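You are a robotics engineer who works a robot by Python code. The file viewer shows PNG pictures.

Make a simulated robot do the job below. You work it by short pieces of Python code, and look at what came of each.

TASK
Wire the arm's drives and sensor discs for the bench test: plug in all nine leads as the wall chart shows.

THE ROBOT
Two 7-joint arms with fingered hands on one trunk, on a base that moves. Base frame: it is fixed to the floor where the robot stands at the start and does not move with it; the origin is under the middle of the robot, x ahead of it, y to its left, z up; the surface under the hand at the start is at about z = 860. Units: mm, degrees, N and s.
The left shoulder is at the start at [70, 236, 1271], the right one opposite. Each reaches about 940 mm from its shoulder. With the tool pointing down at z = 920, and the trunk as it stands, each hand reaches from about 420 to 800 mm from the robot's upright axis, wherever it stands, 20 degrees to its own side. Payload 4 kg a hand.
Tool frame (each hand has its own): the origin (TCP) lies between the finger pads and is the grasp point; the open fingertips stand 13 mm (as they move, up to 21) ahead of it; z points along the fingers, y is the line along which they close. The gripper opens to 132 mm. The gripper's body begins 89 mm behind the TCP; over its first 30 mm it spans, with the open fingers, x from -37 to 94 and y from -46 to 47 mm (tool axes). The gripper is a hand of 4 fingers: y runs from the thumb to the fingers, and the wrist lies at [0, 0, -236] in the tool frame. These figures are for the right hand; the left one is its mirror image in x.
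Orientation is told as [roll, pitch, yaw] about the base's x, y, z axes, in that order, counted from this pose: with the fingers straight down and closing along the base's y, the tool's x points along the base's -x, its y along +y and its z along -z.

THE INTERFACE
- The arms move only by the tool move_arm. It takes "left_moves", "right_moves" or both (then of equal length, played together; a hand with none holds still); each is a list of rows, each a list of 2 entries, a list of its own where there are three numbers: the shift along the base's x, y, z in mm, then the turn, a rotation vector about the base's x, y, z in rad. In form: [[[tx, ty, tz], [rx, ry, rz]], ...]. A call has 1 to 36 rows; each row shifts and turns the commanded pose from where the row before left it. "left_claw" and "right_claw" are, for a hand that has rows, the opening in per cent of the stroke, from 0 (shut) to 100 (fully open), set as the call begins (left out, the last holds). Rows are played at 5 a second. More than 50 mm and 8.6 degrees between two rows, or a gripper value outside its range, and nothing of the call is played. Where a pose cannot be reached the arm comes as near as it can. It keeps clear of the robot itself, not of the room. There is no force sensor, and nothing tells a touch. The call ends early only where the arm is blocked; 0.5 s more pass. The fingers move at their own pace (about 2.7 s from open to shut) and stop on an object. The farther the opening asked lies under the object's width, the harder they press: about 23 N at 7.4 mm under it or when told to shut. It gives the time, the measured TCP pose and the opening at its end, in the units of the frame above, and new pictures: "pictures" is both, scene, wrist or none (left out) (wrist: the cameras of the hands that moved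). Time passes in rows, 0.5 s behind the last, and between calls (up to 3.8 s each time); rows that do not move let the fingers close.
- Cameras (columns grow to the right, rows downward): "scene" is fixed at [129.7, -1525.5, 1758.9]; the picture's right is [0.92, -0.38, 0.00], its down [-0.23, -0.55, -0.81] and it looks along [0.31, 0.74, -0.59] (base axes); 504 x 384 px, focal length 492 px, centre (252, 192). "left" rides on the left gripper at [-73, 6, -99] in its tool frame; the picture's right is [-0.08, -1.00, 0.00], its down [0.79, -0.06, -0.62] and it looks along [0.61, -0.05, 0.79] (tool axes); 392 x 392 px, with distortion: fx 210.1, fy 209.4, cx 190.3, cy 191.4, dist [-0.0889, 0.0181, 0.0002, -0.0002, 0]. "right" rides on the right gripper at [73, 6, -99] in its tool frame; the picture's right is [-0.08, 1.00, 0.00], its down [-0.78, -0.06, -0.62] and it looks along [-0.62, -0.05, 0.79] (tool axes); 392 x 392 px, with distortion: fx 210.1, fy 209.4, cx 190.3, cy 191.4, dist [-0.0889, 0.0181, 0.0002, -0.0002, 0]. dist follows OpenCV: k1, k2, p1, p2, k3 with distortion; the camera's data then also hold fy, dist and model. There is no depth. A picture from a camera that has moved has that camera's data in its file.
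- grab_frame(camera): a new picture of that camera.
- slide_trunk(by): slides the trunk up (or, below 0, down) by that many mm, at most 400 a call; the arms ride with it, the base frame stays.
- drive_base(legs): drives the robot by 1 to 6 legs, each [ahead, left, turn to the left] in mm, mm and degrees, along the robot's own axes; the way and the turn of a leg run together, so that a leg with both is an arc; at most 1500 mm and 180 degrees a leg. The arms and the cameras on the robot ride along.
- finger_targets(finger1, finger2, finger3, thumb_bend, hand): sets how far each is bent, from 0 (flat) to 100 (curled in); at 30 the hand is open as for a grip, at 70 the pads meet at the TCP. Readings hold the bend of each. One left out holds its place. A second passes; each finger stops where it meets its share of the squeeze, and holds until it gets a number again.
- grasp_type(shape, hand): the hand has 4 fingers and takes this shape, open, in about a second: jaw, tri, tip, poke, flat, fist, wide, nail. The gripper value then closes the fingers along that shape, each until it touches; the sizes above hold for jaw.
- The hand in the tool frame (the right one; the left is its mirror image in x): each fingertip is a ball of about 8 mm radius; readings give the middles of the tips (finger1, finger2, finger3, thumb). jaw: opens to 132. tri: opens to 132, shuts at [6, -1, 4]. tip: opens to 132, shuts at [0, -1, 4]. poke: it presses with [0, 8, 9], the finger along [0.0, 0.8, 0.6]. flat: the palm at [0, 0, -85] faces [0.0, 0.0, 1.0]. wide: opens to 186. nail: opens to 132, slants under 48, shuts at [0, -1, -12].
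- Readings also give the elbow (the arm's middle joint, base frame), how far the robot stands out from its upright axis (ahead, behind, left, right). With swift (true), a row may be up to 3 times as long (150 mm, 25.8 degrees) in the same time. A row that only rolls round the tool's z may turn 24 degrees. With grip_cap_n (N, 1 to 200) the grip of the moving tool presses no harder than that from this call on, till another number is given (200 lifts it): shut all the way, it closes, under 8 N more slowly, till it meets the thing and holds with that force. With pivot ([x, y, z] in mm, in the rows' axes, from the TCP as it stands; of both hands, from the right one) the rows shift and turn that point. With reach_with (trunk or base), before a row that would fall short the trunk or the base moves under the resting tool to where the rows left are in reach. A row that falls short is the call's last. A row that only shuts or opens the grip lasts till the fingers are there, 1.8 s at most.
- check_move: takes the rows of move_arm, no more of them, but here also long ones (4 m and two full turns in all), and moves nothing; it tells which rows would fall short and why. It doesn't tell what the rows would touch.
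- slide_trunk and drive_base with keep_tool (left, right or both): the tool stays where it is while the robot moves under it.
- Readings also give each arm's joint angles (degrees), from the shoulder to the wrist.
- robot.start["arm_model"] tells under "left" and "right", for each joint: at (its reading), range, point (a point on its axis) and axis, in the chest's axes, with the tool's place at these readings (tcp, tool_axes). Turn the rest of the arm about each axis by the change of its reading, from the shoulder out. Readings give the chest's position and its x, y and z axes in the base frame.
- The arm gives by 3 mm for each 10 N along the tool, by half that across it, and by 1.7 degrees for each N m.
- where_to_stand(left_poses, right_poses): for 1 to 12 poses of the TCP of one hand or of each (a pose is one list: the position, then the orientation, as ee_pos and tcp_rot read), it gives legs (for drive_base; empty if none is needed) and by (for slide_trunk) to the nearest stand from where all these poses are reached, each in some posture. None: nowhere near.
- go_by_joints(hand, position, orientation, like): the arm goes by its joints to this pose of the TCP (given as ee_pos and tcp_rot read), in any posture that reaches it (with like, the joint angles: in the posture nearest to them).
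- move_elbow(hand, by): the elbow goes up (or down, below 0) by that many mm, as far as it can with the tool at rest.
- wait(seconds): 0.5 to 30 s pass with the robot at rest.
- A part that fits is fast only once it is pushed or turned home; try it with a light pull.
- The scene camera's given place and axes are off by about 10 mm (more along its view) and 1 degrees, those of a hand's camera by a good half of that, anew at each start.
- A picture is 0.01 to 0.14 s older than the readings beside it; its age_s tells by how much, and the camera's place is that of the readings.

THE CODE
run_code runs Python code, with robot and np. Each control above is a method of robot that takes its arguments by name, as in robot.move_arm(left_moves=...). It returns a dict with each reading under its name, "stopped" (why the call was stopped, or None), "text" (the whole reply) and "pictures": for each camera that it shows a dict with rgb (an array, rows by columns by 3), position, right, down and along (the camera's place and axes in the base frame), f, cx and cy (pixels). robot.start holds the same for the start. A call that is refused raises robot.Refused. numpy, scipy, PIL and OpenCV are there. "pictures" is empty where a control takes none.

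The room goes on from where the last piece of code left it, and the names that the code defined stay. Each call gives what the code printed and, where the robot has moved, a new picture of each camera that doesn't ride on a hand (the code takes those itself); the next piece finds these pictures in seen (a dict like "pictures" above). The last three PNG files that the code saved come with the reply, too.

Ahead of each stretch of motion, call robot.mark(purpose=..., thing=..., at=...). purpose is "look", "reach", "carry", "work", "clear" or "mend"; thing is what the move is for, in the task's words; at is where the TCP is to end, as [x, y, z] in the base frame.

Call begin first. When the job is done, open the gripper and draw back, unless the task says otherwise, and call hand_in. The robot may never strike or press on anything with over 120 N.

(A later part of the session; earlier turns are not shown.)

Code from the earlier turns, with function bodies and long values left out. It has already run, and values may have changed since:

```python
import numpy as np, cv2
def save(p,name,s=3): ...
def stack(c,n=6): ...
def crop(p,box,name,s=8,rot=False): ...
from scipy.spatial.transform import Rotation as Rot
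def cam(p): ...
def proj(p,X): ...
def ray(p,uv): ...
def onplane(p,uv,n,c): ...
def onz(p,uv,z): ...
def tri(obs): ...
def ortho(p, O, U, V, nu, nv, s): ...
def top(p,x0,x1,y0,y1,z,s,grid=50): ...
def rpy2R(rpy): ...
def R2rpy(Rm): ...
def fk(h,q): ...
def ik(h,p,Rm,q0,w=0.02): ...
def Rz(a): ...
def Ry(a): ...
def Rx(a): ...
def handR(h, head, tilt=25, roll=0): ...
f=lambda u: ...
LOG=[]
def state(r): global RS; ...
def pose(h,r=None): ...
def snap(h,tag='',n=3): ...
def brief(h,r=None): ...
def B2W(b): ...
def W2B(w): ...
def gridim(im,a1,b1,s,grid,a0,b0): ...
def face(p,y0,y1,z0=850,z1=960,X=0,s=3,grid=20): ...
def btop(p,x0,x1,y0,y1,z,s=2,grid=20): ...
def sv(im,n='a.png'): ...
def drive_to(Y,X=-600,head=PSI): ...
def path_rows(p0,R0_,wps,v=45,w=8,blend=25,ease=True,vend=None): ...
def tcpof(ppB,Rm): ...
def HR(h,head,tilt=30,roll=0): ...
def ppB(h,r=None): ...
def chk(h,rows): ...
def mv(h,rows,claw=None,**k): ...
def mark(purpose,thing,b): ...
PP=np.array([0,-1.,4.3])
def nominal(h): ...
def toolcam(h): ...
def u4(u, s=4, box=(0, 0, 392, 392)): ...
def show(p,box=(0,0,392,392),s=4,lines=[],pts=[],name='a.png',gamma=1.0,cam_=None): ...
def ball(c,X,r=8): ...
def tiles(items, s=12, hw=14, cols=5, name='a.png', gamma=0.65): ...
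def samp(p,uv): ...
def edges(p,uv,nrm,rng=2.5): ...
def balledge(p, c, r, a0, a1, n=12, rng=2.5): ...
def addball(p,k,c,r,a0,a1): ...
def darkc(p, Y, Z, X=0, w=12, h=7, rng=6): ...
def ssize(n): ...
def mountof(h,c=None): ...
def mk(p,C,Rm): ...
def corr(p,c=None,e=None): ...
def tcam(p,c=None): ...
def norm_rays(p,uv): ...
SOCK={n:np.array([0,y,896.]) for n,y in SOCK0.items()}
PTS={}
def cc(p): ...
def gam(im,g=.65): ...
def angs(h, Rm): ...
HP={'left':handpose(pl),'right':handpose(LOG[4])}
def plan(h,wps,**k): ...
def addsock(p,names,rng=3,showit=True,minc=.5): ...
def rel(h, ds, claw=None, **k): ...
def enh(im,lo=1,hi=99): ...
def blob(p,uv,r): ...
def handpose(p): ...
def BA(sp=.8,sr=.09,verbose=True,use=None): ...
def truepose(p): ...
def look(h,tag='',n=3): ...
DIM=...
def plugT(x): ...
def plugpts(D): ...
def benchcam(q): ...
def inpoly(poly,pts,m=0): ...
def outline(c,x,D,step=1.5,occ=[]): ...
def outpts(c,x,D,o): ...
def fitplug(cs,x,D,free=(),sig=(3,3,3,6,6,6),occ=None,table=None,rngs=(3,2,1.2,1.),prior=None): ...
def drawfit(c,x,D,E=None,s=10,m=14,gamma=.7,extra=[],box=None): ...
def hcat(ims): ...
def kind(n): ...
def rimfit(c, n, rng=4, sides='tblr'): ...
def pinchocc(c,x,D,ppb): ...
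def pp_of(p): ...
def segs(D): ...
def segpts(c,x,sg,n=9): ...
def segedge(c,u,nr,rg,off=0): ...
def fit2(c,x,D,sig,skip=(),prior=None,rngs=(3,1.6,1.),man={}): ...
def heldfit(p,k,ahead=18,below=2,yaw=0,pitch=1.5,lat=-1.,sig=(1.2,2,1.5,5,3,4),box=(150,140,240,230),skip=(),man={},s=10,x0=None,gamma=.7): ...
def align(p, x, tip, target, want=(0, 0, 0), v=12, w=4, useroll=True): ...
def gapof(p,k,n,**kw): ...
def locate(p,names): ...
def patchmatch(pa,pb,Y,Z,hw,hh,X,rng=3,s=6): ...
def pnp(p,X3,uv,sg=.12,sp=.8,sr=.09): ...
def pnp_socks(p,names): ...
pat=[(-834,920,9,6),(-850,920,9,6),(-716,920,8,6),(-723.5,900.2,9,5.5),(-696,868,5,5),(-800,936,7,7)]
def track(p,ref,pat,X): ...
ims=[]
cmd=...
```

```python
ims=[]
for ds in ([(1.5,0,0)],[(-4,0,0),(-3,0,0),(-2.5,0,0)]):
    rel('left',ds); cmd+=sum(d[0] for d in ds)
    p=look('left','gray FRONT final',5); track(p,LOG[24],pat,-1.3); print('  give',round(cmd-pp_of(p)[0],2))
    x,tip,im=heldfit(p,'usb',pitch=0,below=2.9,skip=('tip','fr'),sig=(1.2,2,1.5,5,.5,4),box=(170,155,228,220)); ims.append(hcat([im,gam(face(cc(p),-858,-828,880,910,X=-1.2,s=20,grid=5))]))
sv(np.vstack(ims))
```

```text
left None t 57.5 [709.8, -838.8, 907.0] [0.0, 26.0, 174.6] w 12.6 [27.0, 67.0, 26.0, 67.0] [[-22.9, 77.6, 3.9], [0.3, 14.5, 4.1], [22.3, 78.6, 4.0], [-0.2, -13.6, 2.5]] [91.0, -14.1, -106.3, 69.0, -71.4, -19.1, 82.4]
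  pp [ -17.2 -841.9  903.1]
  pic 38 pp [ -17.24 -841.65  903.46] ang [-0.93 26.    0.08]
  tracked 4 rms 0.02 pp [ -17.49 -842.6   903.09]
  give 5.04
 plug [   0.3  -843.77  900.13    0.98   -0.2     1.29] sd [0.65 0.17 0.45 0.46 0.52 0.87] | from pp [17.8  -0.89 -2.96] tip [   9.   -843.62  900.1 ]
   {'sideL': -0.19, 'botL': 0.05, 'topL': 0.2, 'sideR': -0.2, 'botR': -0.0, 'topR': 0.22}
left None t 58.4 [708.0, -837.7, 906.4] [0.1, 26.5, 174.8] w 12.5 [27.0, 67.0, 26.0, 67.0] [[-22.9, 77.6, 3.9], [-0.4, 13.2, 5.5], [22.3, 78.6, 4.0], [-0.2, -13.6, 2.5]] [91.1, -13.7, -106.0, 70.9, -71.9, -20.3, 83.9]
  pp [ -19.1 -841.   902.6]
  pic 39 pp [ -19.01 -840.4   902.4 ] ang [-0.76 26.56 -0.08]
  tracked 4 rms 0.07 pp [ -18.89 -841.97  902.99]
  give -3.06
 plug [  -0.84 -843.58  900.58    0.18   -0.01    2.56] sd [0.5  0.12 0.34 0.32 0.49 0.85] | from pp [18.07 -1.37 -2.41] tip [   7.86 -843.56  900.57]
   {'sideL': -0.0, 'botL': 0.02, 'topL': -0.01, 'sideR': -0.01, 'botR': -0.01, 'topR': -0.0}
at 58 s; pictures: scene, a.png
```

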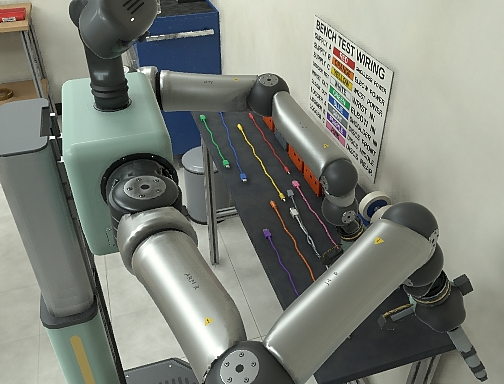

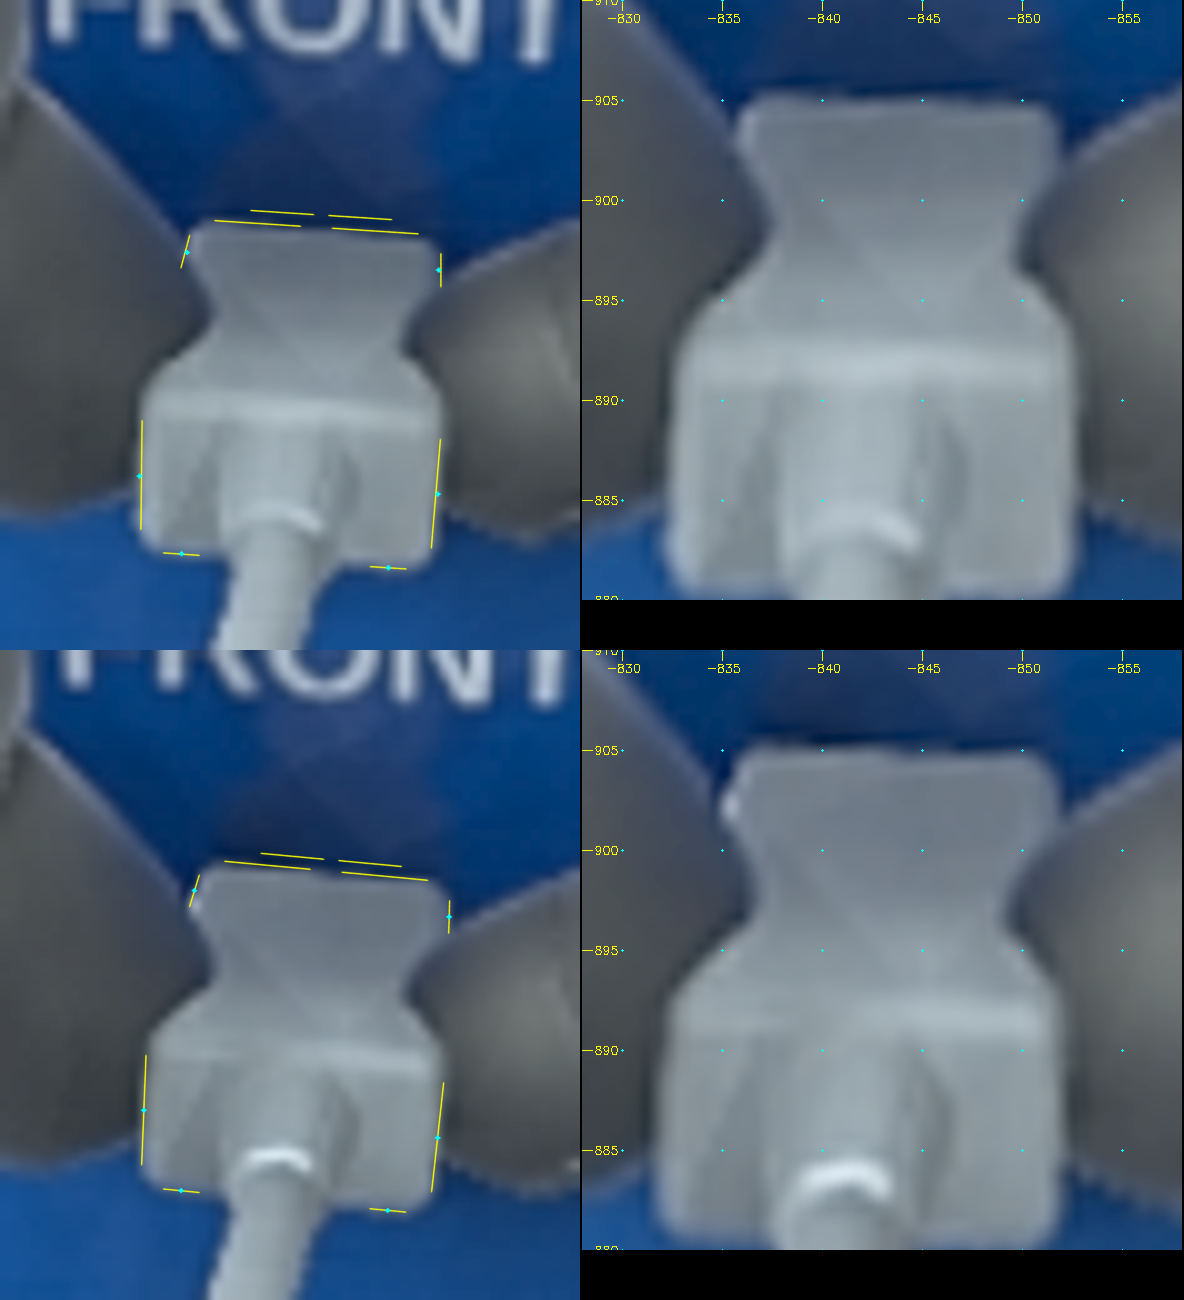

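```python
rel('left',[(5,0,0),(4,0,0),(3.2,0,0)]); cmd+=12.2
p=look('left','gray FRONT final2',5); track(p,LOG[24],pat,-1.3); print('  give',round(cmd-pp_of(p)[0],2))
x,tip,im=heldfit(p,'usb',pitch=0,below=2.9,skip=('tip','fr'),sig=(1.2,2,1.5,5,.5,4),box=(170,155,228,220)); sv(hcat([im,gam(face(cc(p),-858,-828,880,910,X=-1.2,s=20,grid=5))]))
```

```text
left None t 59.4 [710.2, -838.1, 906.8] [-0.2, 26.0, 174.5] w 12.7 [27.0, 67.0, 26.0, 67.0] [[-22.9, 77.6, 3.9], [0.1, 12.6, 4.0], [22.3, 78.6, 4.0], [-0.2, -13.6, 2.5]] [90.8, -14.1, -106.1, 68.6, -71.4, -19.1, 81.9]
  pp [ -16.9 -841.2  902.9]
  pic 40 pp [ -16.87 -841.36  903.07] ang [-0.96 25.96  0.15]
  tracked 3 rms 0.02 pp [ -17.06 -842.45  902.75]
  give 7.31
 plug [   0.86 -843.61  899.68    0.72   -0.16    1.49] sd [0.6  0.15 0.41 0.41 0.51 0.87] | from pp [17.94 -0.86 -3.06] tip [   9.56 -843.5   899.66]
   {'sideL': -0.14, 'botL': 0.04, 'topL': 0.16, 'sideR': -0.14, 'botR': -0.01, 'topR': 0.17}
at 59 s; pictures: scene, a.png
```

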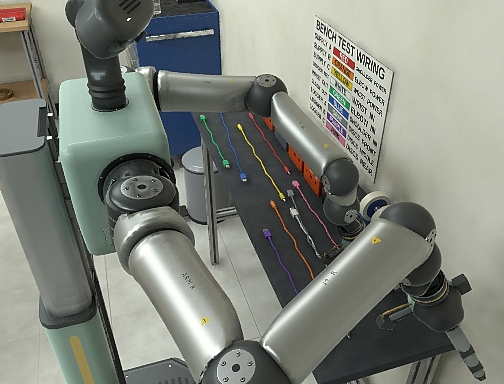

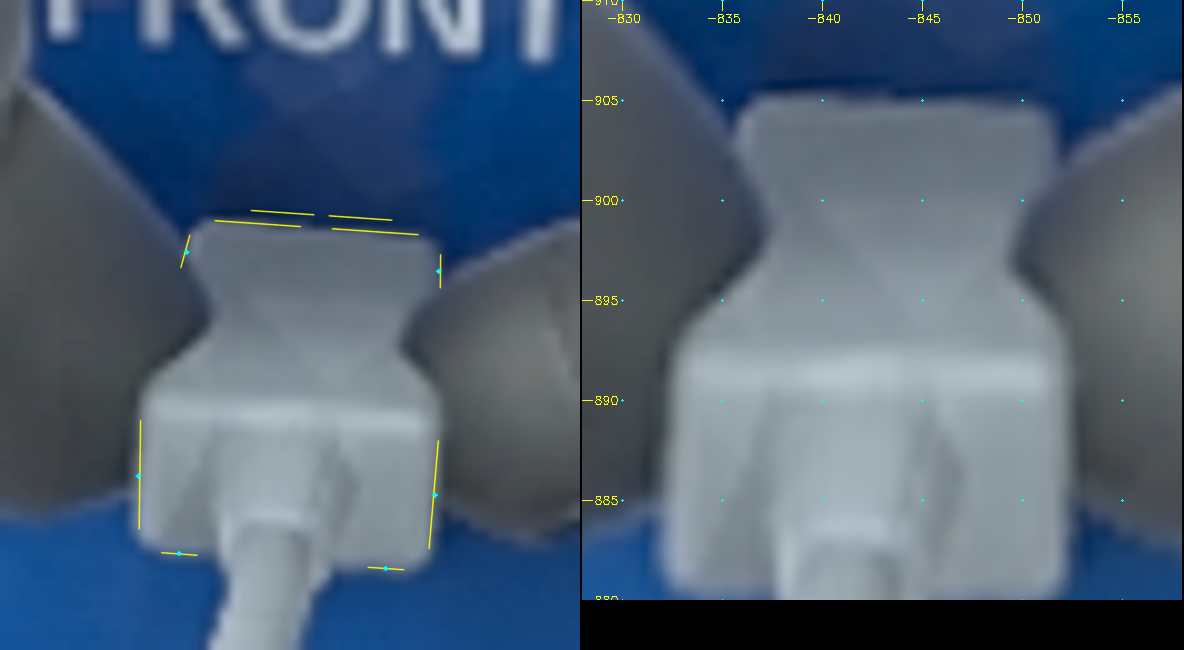

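```python
mark("clear","gray lead",[-35,-843,930])
rel('left',[(-4.5,0,0),(-4,0,0)])
rel('left',[(0,0,0),(0,0,0),(-4,0,8),(-8,0,14)],claw=19)
HP['left']=pose('left')
mark("reach","pink lead",[-45,-778,872])
mv('left',plan('left',[([-50,-790,925],HR('left',-35,28)),([-52,-778,912],HR('left',-45,28))],v=25),claw=33)
p=look('left','pink pre')
show(p,(0,0,392,392),4,gamma=.7)
sv(gam(btop(cc(p),-160,0,-870,-660,863,s=6,grid=10)),'b.png')
```

```text
left None t 60.1 [709.5, -837.8, 906.6] [0.0, 26.3, 174.4] w 12.7 [27.0, 67.0, 26.0, 67.0] [[-22.9, 77.6, 3.9], [-0.2, 13.8, 4.7], [22.3, 78.6, 4.0], [-0.2, -13.6, 2.5]] [90.9, -13.7, -105.9, 70.1, -71.7, -20.0, 82.8]
  pp [ -17.6 -841.   902.7]
left None t 62.2 [697.8, -837.9, 928.3] [0.1, 26.4, 174.5] w 26.2 [0.0, 62.0, 3.0, 62.0] [[-22.7, 103.3, -11.9], [-0.4, 20.3, 5.1], [23.2, 100.9, -9.2], [0.2, -21.5, 2.9]] [92.8, -12.9, -103.6, 73.8, -74.9, -19.9, 85.7]
  pp [ -29.2 -842.   924.4]
left None t 64.0 [678.5, -769.2, 915.3] [-0.2, 27.8, 130.6] w 43.8 [0.0, 57.0, 3.0, 57.0] [[-22.7, 103.3, -11.9], [0.1, 30.2, 5.5], [23.2, 100.9, -9.2], [0.9, -30.8, 2.9]] [95.3, 13.1, -110.1, 100.8, -49.2, -17.0, 38.9]
  pp [ -53.7 -776.7  911.5]
  pic 41 pp [ -52.71 -776.11  911.55] ang [-44.87  27.82   0.2 ]
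at 64 s; pictures: scene, a.png, b.png
```

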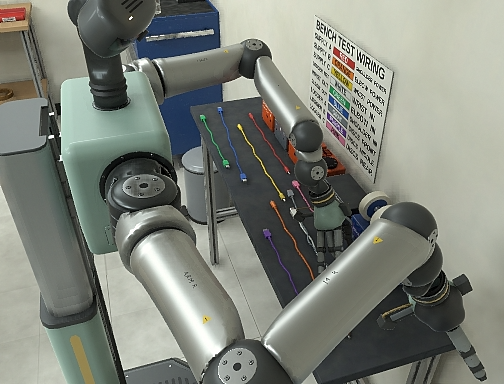

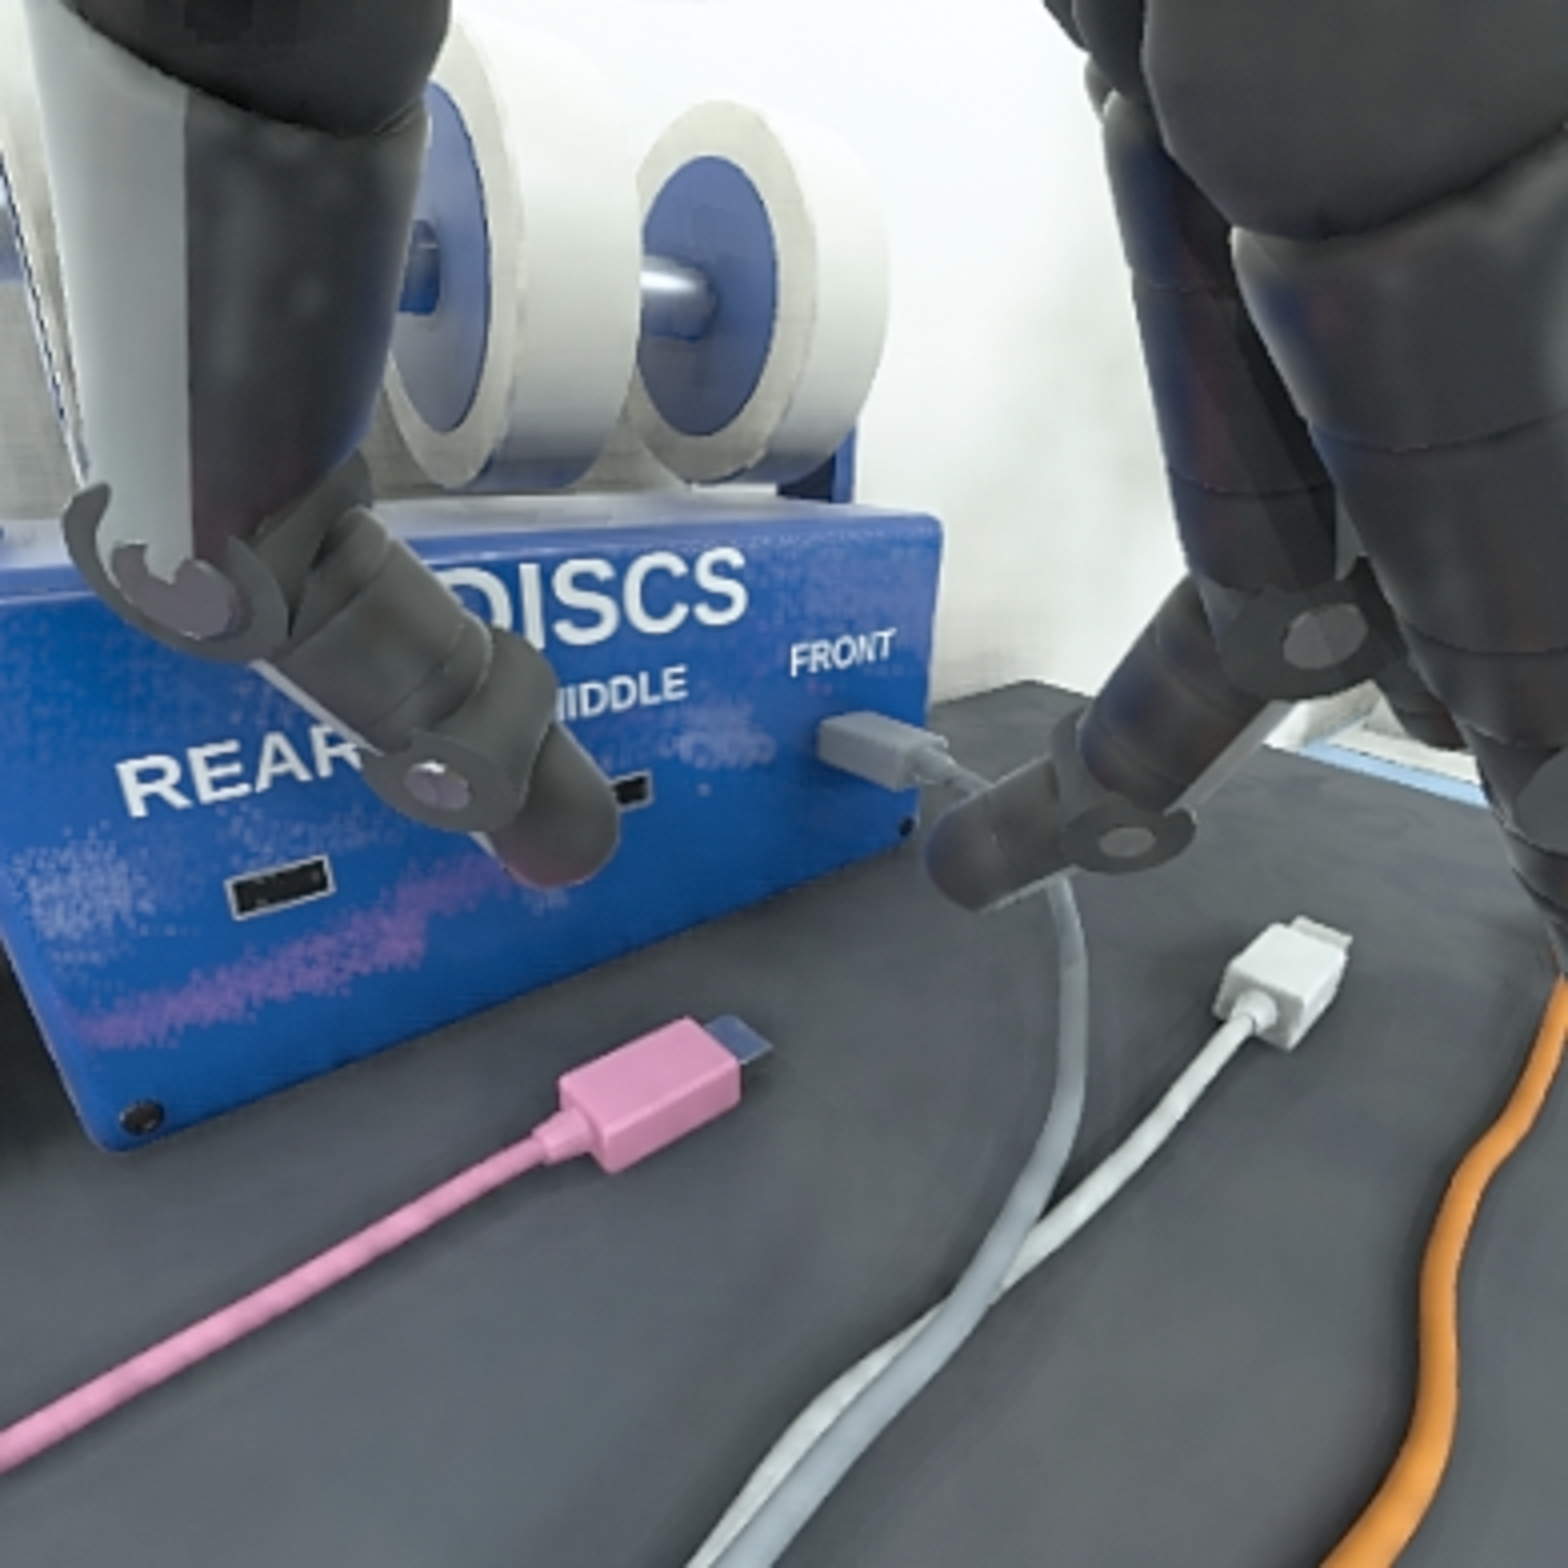

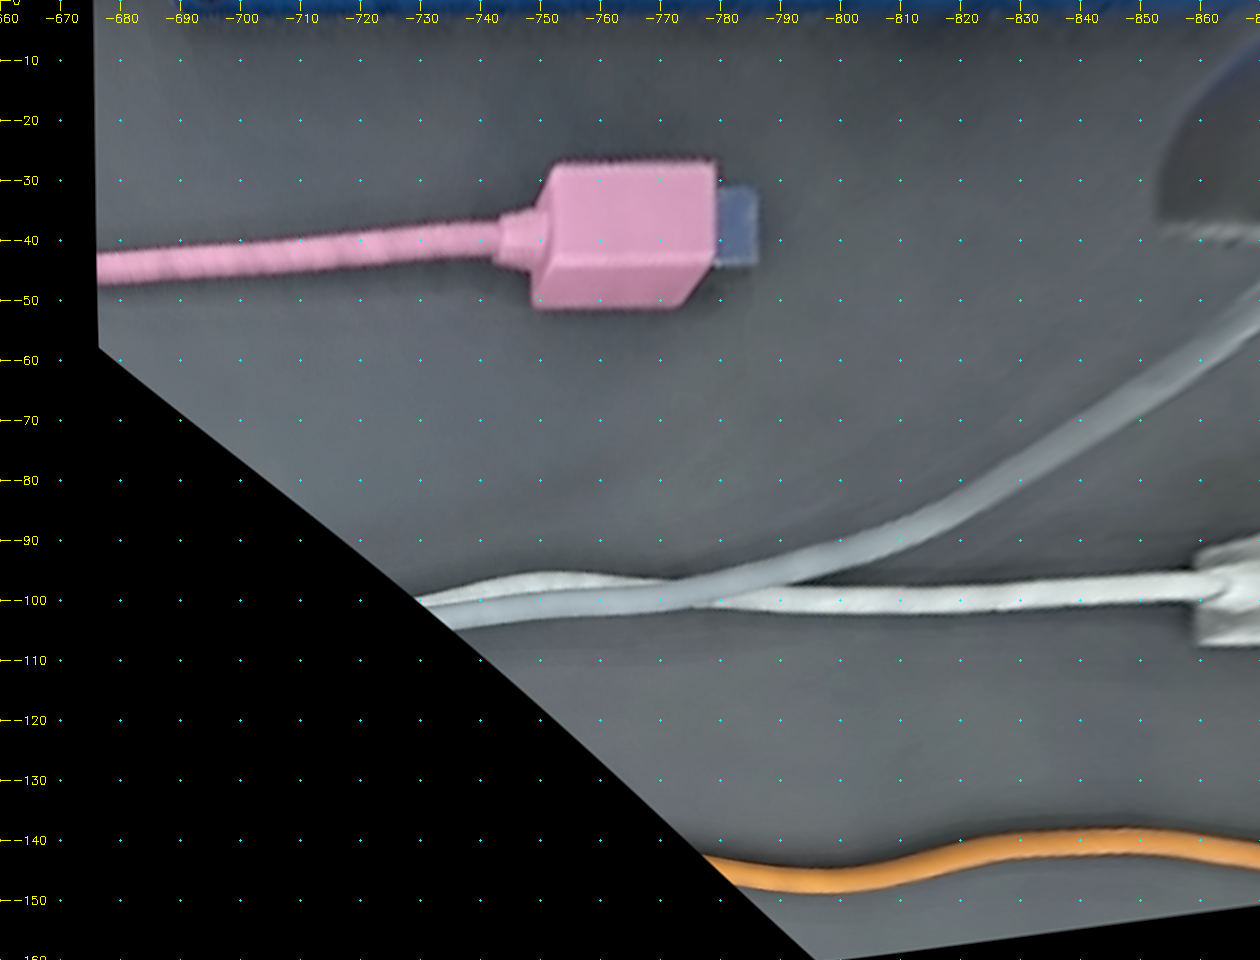

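```python
print(pnp_socks(p,['REAR']),pp_of(p)); HP['left']=truepose(p)
c=benchcam(cc(p)); x,D,sd,E=fitplug([c],[-40.3,-777,865,-90,0,0],DIM['usb'],sig=(3,3,3,6,.3,.3),table=(860.4,.5)); print(x.round(2))
def thumbwp(h,tx,ty,z,head,off=23.5,tilt=28):
    l=Rz(head)@[0,1 if h=='left' else -1,0]; return (np.array([tx,ty,z])-l*off,HR(h,head,tilt))
mv('left',plan('left',[thumbwp('left',-21,-758,886,-35),thumbwp('left',-20.7,-758,872.6,-35)],v=16,blend=6),claw=22.5)
mv('left',plan('left',[thumbwp('left',-31.5,-758,872.6,-50),thumbwp('left',-43,-758,872.6,-70),thumbwp('left',-49.5,-758,872.6,-90)],v=12,w=7,blend=3))
p=look('left','pink drawn out')
show(p,(40,0,340,260),5,gamma=.7)
sv(gam(btop(cc(p),-160,0,-830,-660,866,s=6,grid=10)),'b.png')
```

```text
(np.float64(0.013310374062394572), array([0.7459683 , 0.16952879, 0.38950341])) [ -52.40151113 -777.89557391  912.43609479]
[ -40.18 -777.41  864.84  -89.76    0.25   -0.06]
left None t 65.5 [697.8, -771.2, 875.9] [-0.1, 28.2, 140.2] w 28.3 [4.0, 61.0, 2.0, 62.0] [[-22.5, 98.9, -9.5], [-0.1, 22.0, 4.8], [22.8, 101.7, -12.1], [0.1, -23.8, 4.0]] [90.3, 9.8, -111.2, 94.6, -49.2, -22.2, 44.8]
  pp [ -34.2 -776.8  872.1]
left stopped in row 5 (left hand): the arm was blocked; the commanded pose is now the measured one t 67.0 [708.2, -772.8, 870.8] [0.3, 30.1, 137.3] w 20.1 [6.0, 74.0, 8.0, 65.0] [[-23.1, 96.4, -6.8], [-0.4, 3.1, -3.6], [22.9, 95.4, -5.7], [-0.2, -10.7, -2.2]] [89.8, 11.4, -112.4, 94.3, -44.4, -22.0, 38.9]
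  pp [ -23.6 -777.8  867.1]
  pic 42 pp [ -25.55 -777.78  867.55] ang [-38.51  30.09  -0.42]
at 67 s; pictures: scene, a.png, b.png
```

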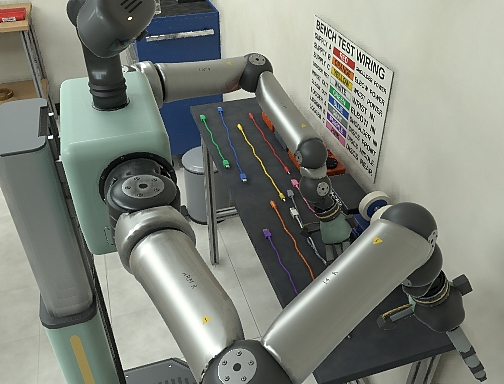

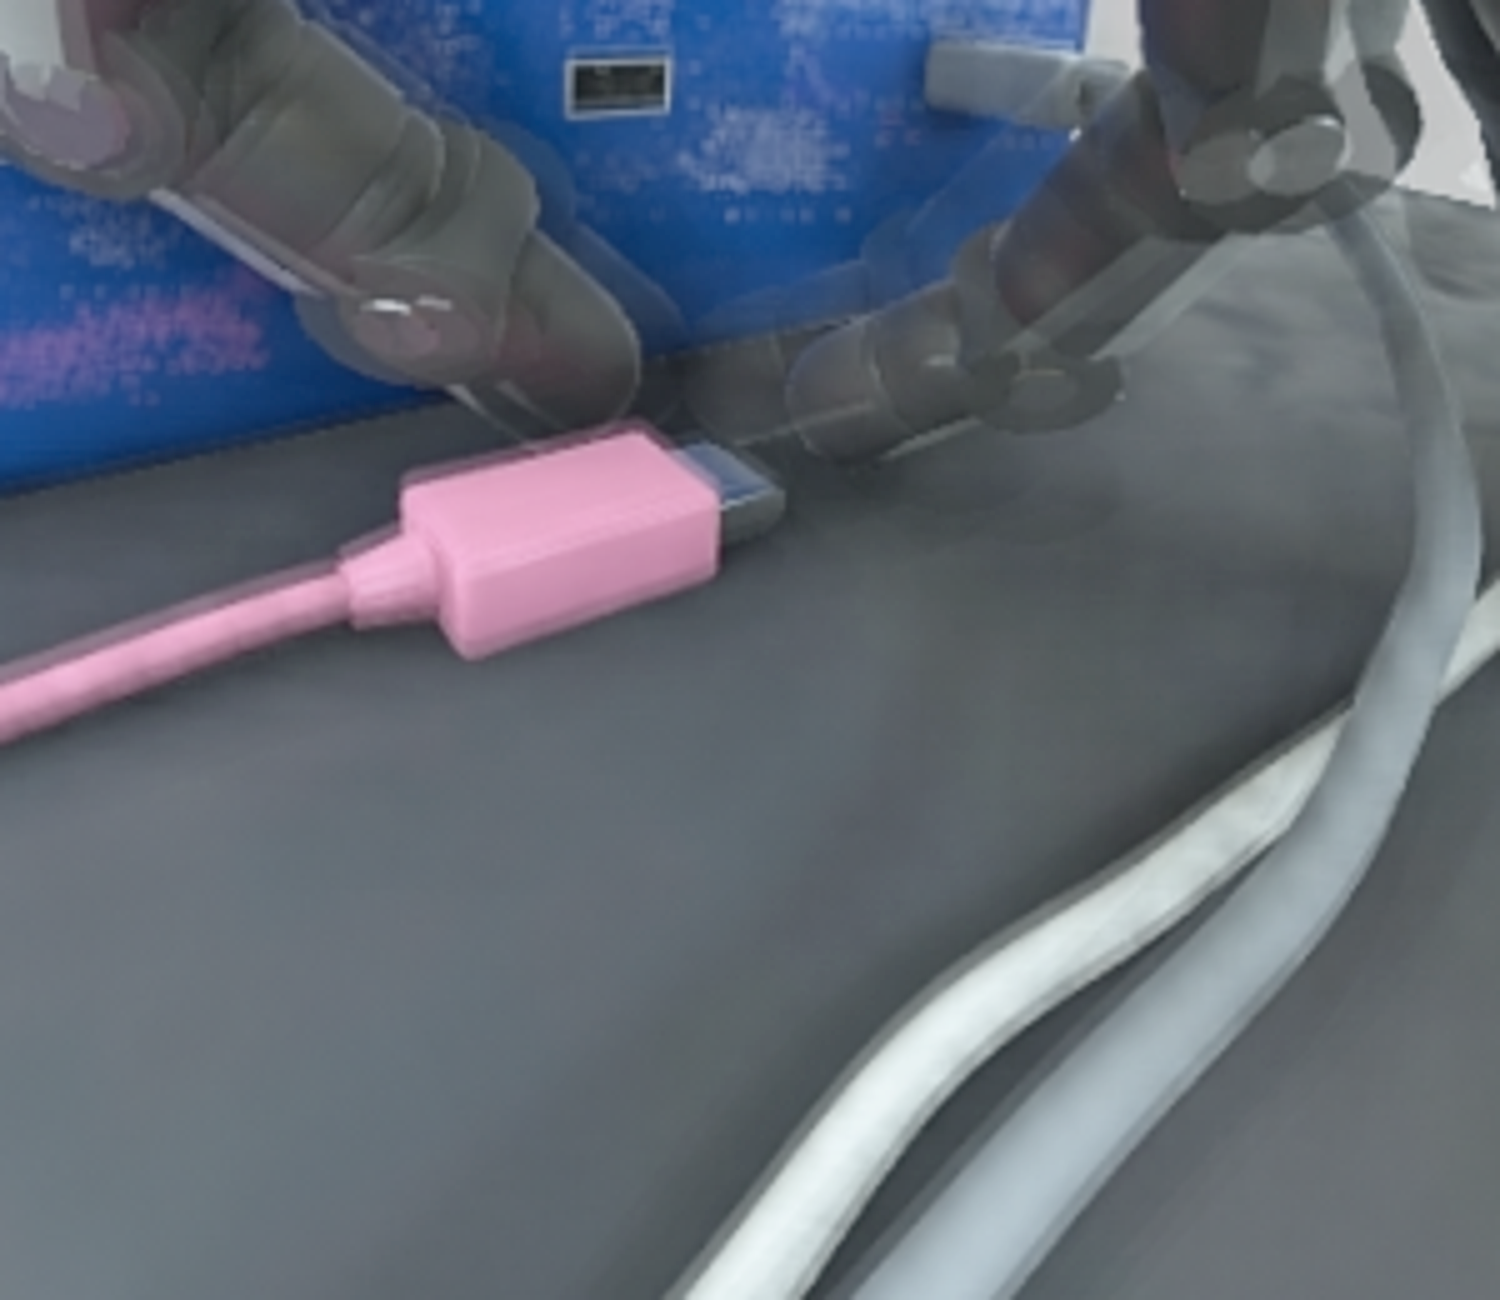

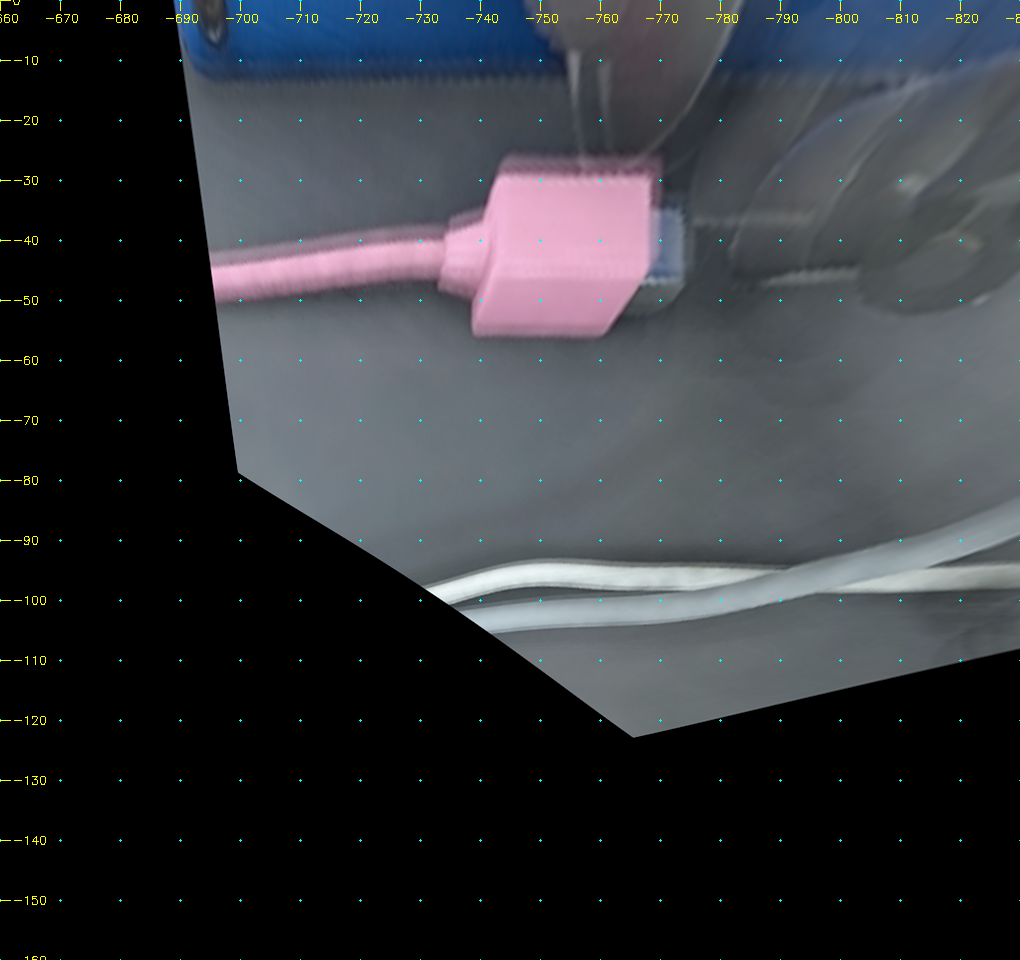

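```python
def mv(h,rows,claw=None,quiet=False,**k):
    a={h+'_moves':rows}
    if claw is not None: a[h+'_claw']=claw
    r=state(robot.move_arm(**a,**k))
    if r['stopped']: HP[h]=pose(h); brief(h); raise RuntimeError('stopped: '+str(r['stopped']))
    p_,R_=HP[h]
    for d,w in rows: p_=p_+np.array(d); R_=Rot.from_rotvec(w).as_matrix()@R_
    HP[h]=(p_,R_)
    print(h,'t',r['clock'],'w',r[h+'_grip_width'],r[h+'_bend'],'cmd',W2B(p_+R_@PP).round(1),'read',ppB(h).round(1),'q',np.round(r[h+'_joint angles']).tolist()); return r
def look(h,tag='',n=3,sync=False):
    p=snap(h,tag,n); tp,Rt=handpose(p)
    if sync: HP[h]=(tp,Rt)
    print('  pic',p['i'],'pp',W2B(tp+Rt@PP).round(2),'ang',angs(h,Rt).round(2)); return p
def track(p,ref,pat,X):
    X3=[];uv=[]
    for Y,Z,a,b in pat:
        u,q=patchmatch(ref,p,Y,Z,a,b,X)
        if q>.8: X3.append([X,Y,Z]); uv.append(u)
    r=pnp(p,X3,uv); print('  tracked',len(uv),'rms',round(r[0],2),'pp',pp_of(p).round(2))
p=look('left','after block'); print(pnp_socks(p,['MID']),pp_of(p))
show(p,(0,0,392,392),3,gamma=.7)
```

```text
pic 43 pp [ -24.58 -777.91  868.32] ang [-38.47  30.19  -0.28]
(np.float64(0.01851603183105668), array([0.8952647 , 0.59274054, 0.1672353 ])) [ -25.15077145 -780.53132632  869.90837465]
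at 67 s; pictures: a.png
```

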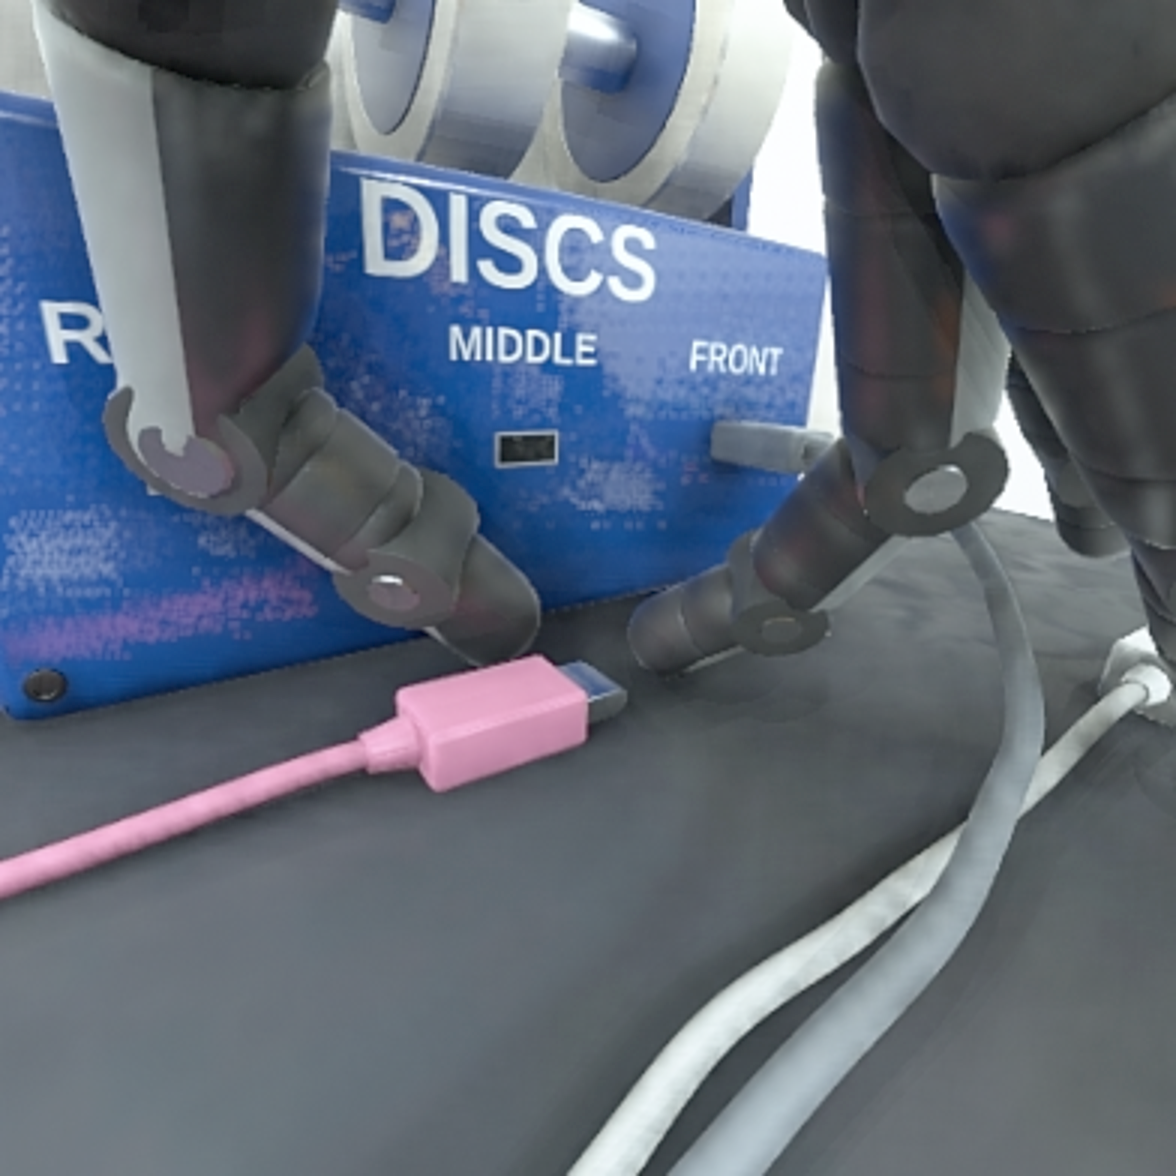

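```python
c=benchcam(cc(p)); x,D,sd,E=fitplug([c],[-40.3,-770,865,-90,0,0],DIM['usb'],sig=(6,6,3,8,.3,.3),table=(860.4,.5),rngs=(8,5,3,2,1)); print(x.round(2),sd.round(2))
sv(drawfit(c,x,D,E[0],8,25))
tc=tcam(p); tp,Rt=truepose(p)
for n,u,xx in [('th pip',(190,462),-11),('th dip',(395,592),-10),('th tip',(490,615),0),('f2 tip',(670,632),0)]:
    T=onplane(tc,u4(u,3),[1,0,0],xx); print(n,T.round(1),W2B(tp+Rt@np.r_[0,T[1:]]).round(1))
```

```text
[ -38.48 -770.28  864.88  -91.16    0.13   -0.09] [0.2  0.12 0.14 0.43 0.25 0.28]
th pip [-11.  -48.1 -42. ] [ -14.  -729.1  909.7]
th dip [-10.  -27.3 -16.2] [ -16.8 -753.4  887.5]
th tip [  0.  -16.5   1.7] [ -16.5 -767.6  872.1]
f2 tip [ 0.  17.2  3.6] [ -36.8 -794.6  870.6]
at 67 s; pictures: a.png
```

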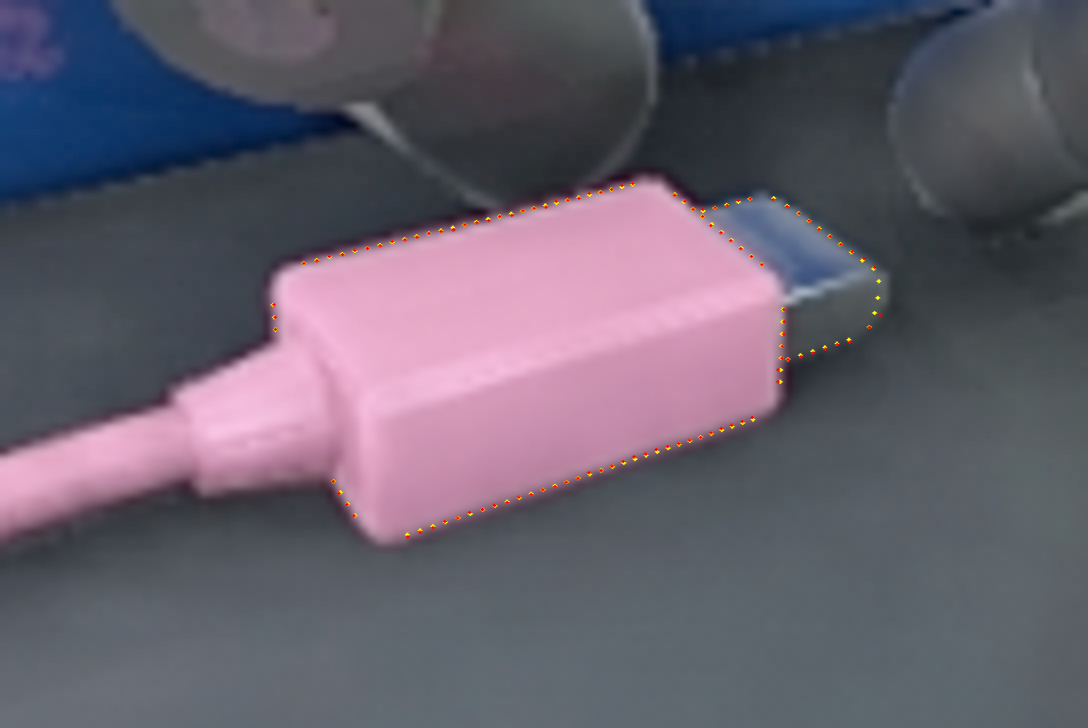

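```python
mark("mend","pink lead",[-35,-771,873])
Rm=HP['left'][1] if False else pose('left')[1]; HP['left']=(tcpof([-24,-779,868],Rm),Rm)
mv('left',plan('left',[([-28,-778,873.3],HR('left',-37,28.5)),thumbwp('left',-21,-752,873.3,-37)],v=7,blend=2))
p=look('left','pink restart')
def pnp_mix(p,names,screws=()):
    c=benchcam(cc(p)); X3=[];uv=[]
    for n in names:
        o,sz,q=rimfit(c,n); X3.append(SOCK[n]); uv.append(proj(c,SOCK[n]+[0,o[0],o[1]])[0])
    for n in screws:
        u=blob(p,proj(c,PTS[n])[0],2.6*210/np.linalg.norm(PTS[n]-c['position'])); X3.append(PTS[n]); uv.append(u)
    r=pnp(p,X3,uv,sg=.2); print('  pnp rms',round(r[0],2),r[1].round(2),'pp',pp_of(p).round(2))
pnp_mix(p,['MID'],['scD'])
c=benchcam(cc(p)); x,D,sd,E=fitplug([c],x,DIM['usb'],sig=(6,6,3,8,.3,.3),table=(860.4,.5),rngs=(6,3,2,1)); print(x.round(2),sd.round(2))
sv(drawfit(c,x,D,E[0],4,box=(60,60,392,280)))
```

```text
left t 68.8 w 29.8 [1.0, 61.0, 1.0, 60.0] cmd [ -35.1 -770.8  873.3] read [ -36.9 -768.7  872.7] q [90.0, 12.0, -112.0, 96.0, -48.0, -22.0, 42.0]
  pic 44 pp [ -36.84 -768.5   872.4 ] ang [-37.42  28.2    0.09]
  pnp rms 0.03 [0.24 0.11 0.14] pp [ -36.9  -769.89  872.8 ]
[ -39.93 -769.34  865.29  -90.9     0.18   -0.21] [0.27 0.16 0.18 0.49 0.25 0.31]
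at 69 s; pictures: scene, a.png
```

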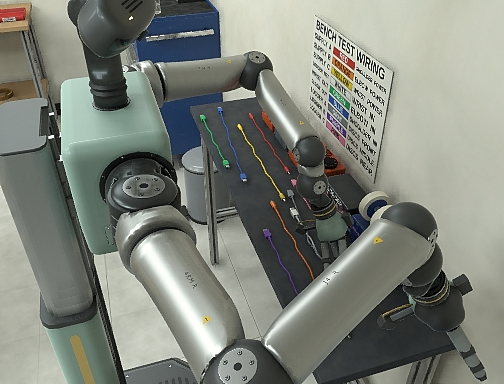

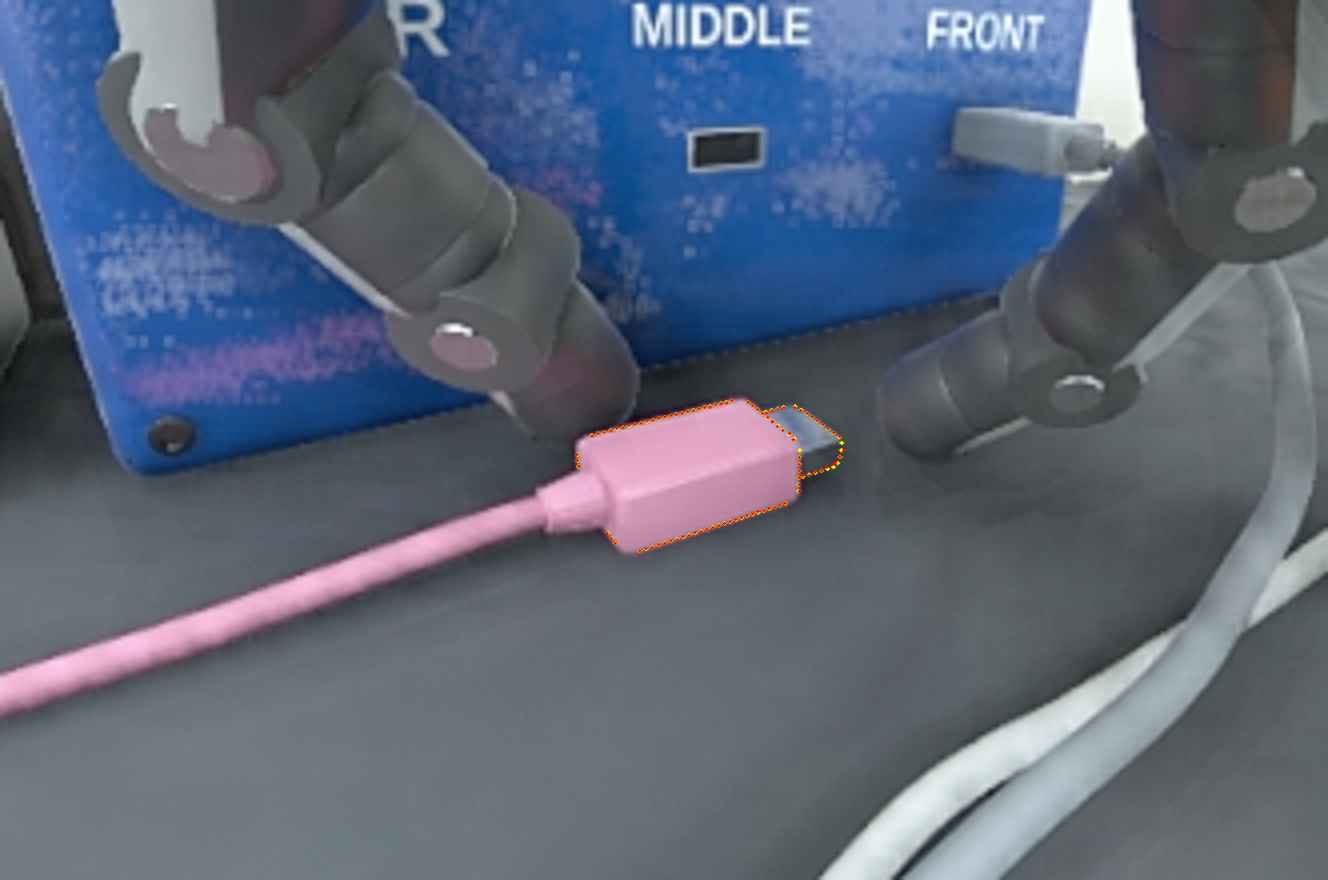

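```python
HP['left']=truepose(p)
mark("reach","pink lead",[-73,-751,872])
mv('left',plan('left',[thumbwp('left',-31.5,-751,872.6,-50),thumbwp('left',-43,-751,872.6,-70),thumbwp('left',-49.5,-751,872.6,-90)],v=12,w=7,blend=3))
p=look('left','pink drawn out')
show(p,(40,0,340,260),5,gamma=.7)
sv(gam(btop(cc(p),-160,0,-830,-660,866,s=6,grid=10)),'b.png')
```

```text
left t 71.0 w 28.8 [1.0, 61.0, 1.0, 61.0] cmd [ -73.  -751.   872.6] read [ -75.2 -750.2  871.3] q [95.0, 18.0, -120.0, 93.0, -34.0, 10.0, -12.0]
  pic 45 pp [ -74.54 -749.37  871.67] ang [-90.08  27.79   0.06]
at 71 s; pictures: scene, a.png, b.png
```

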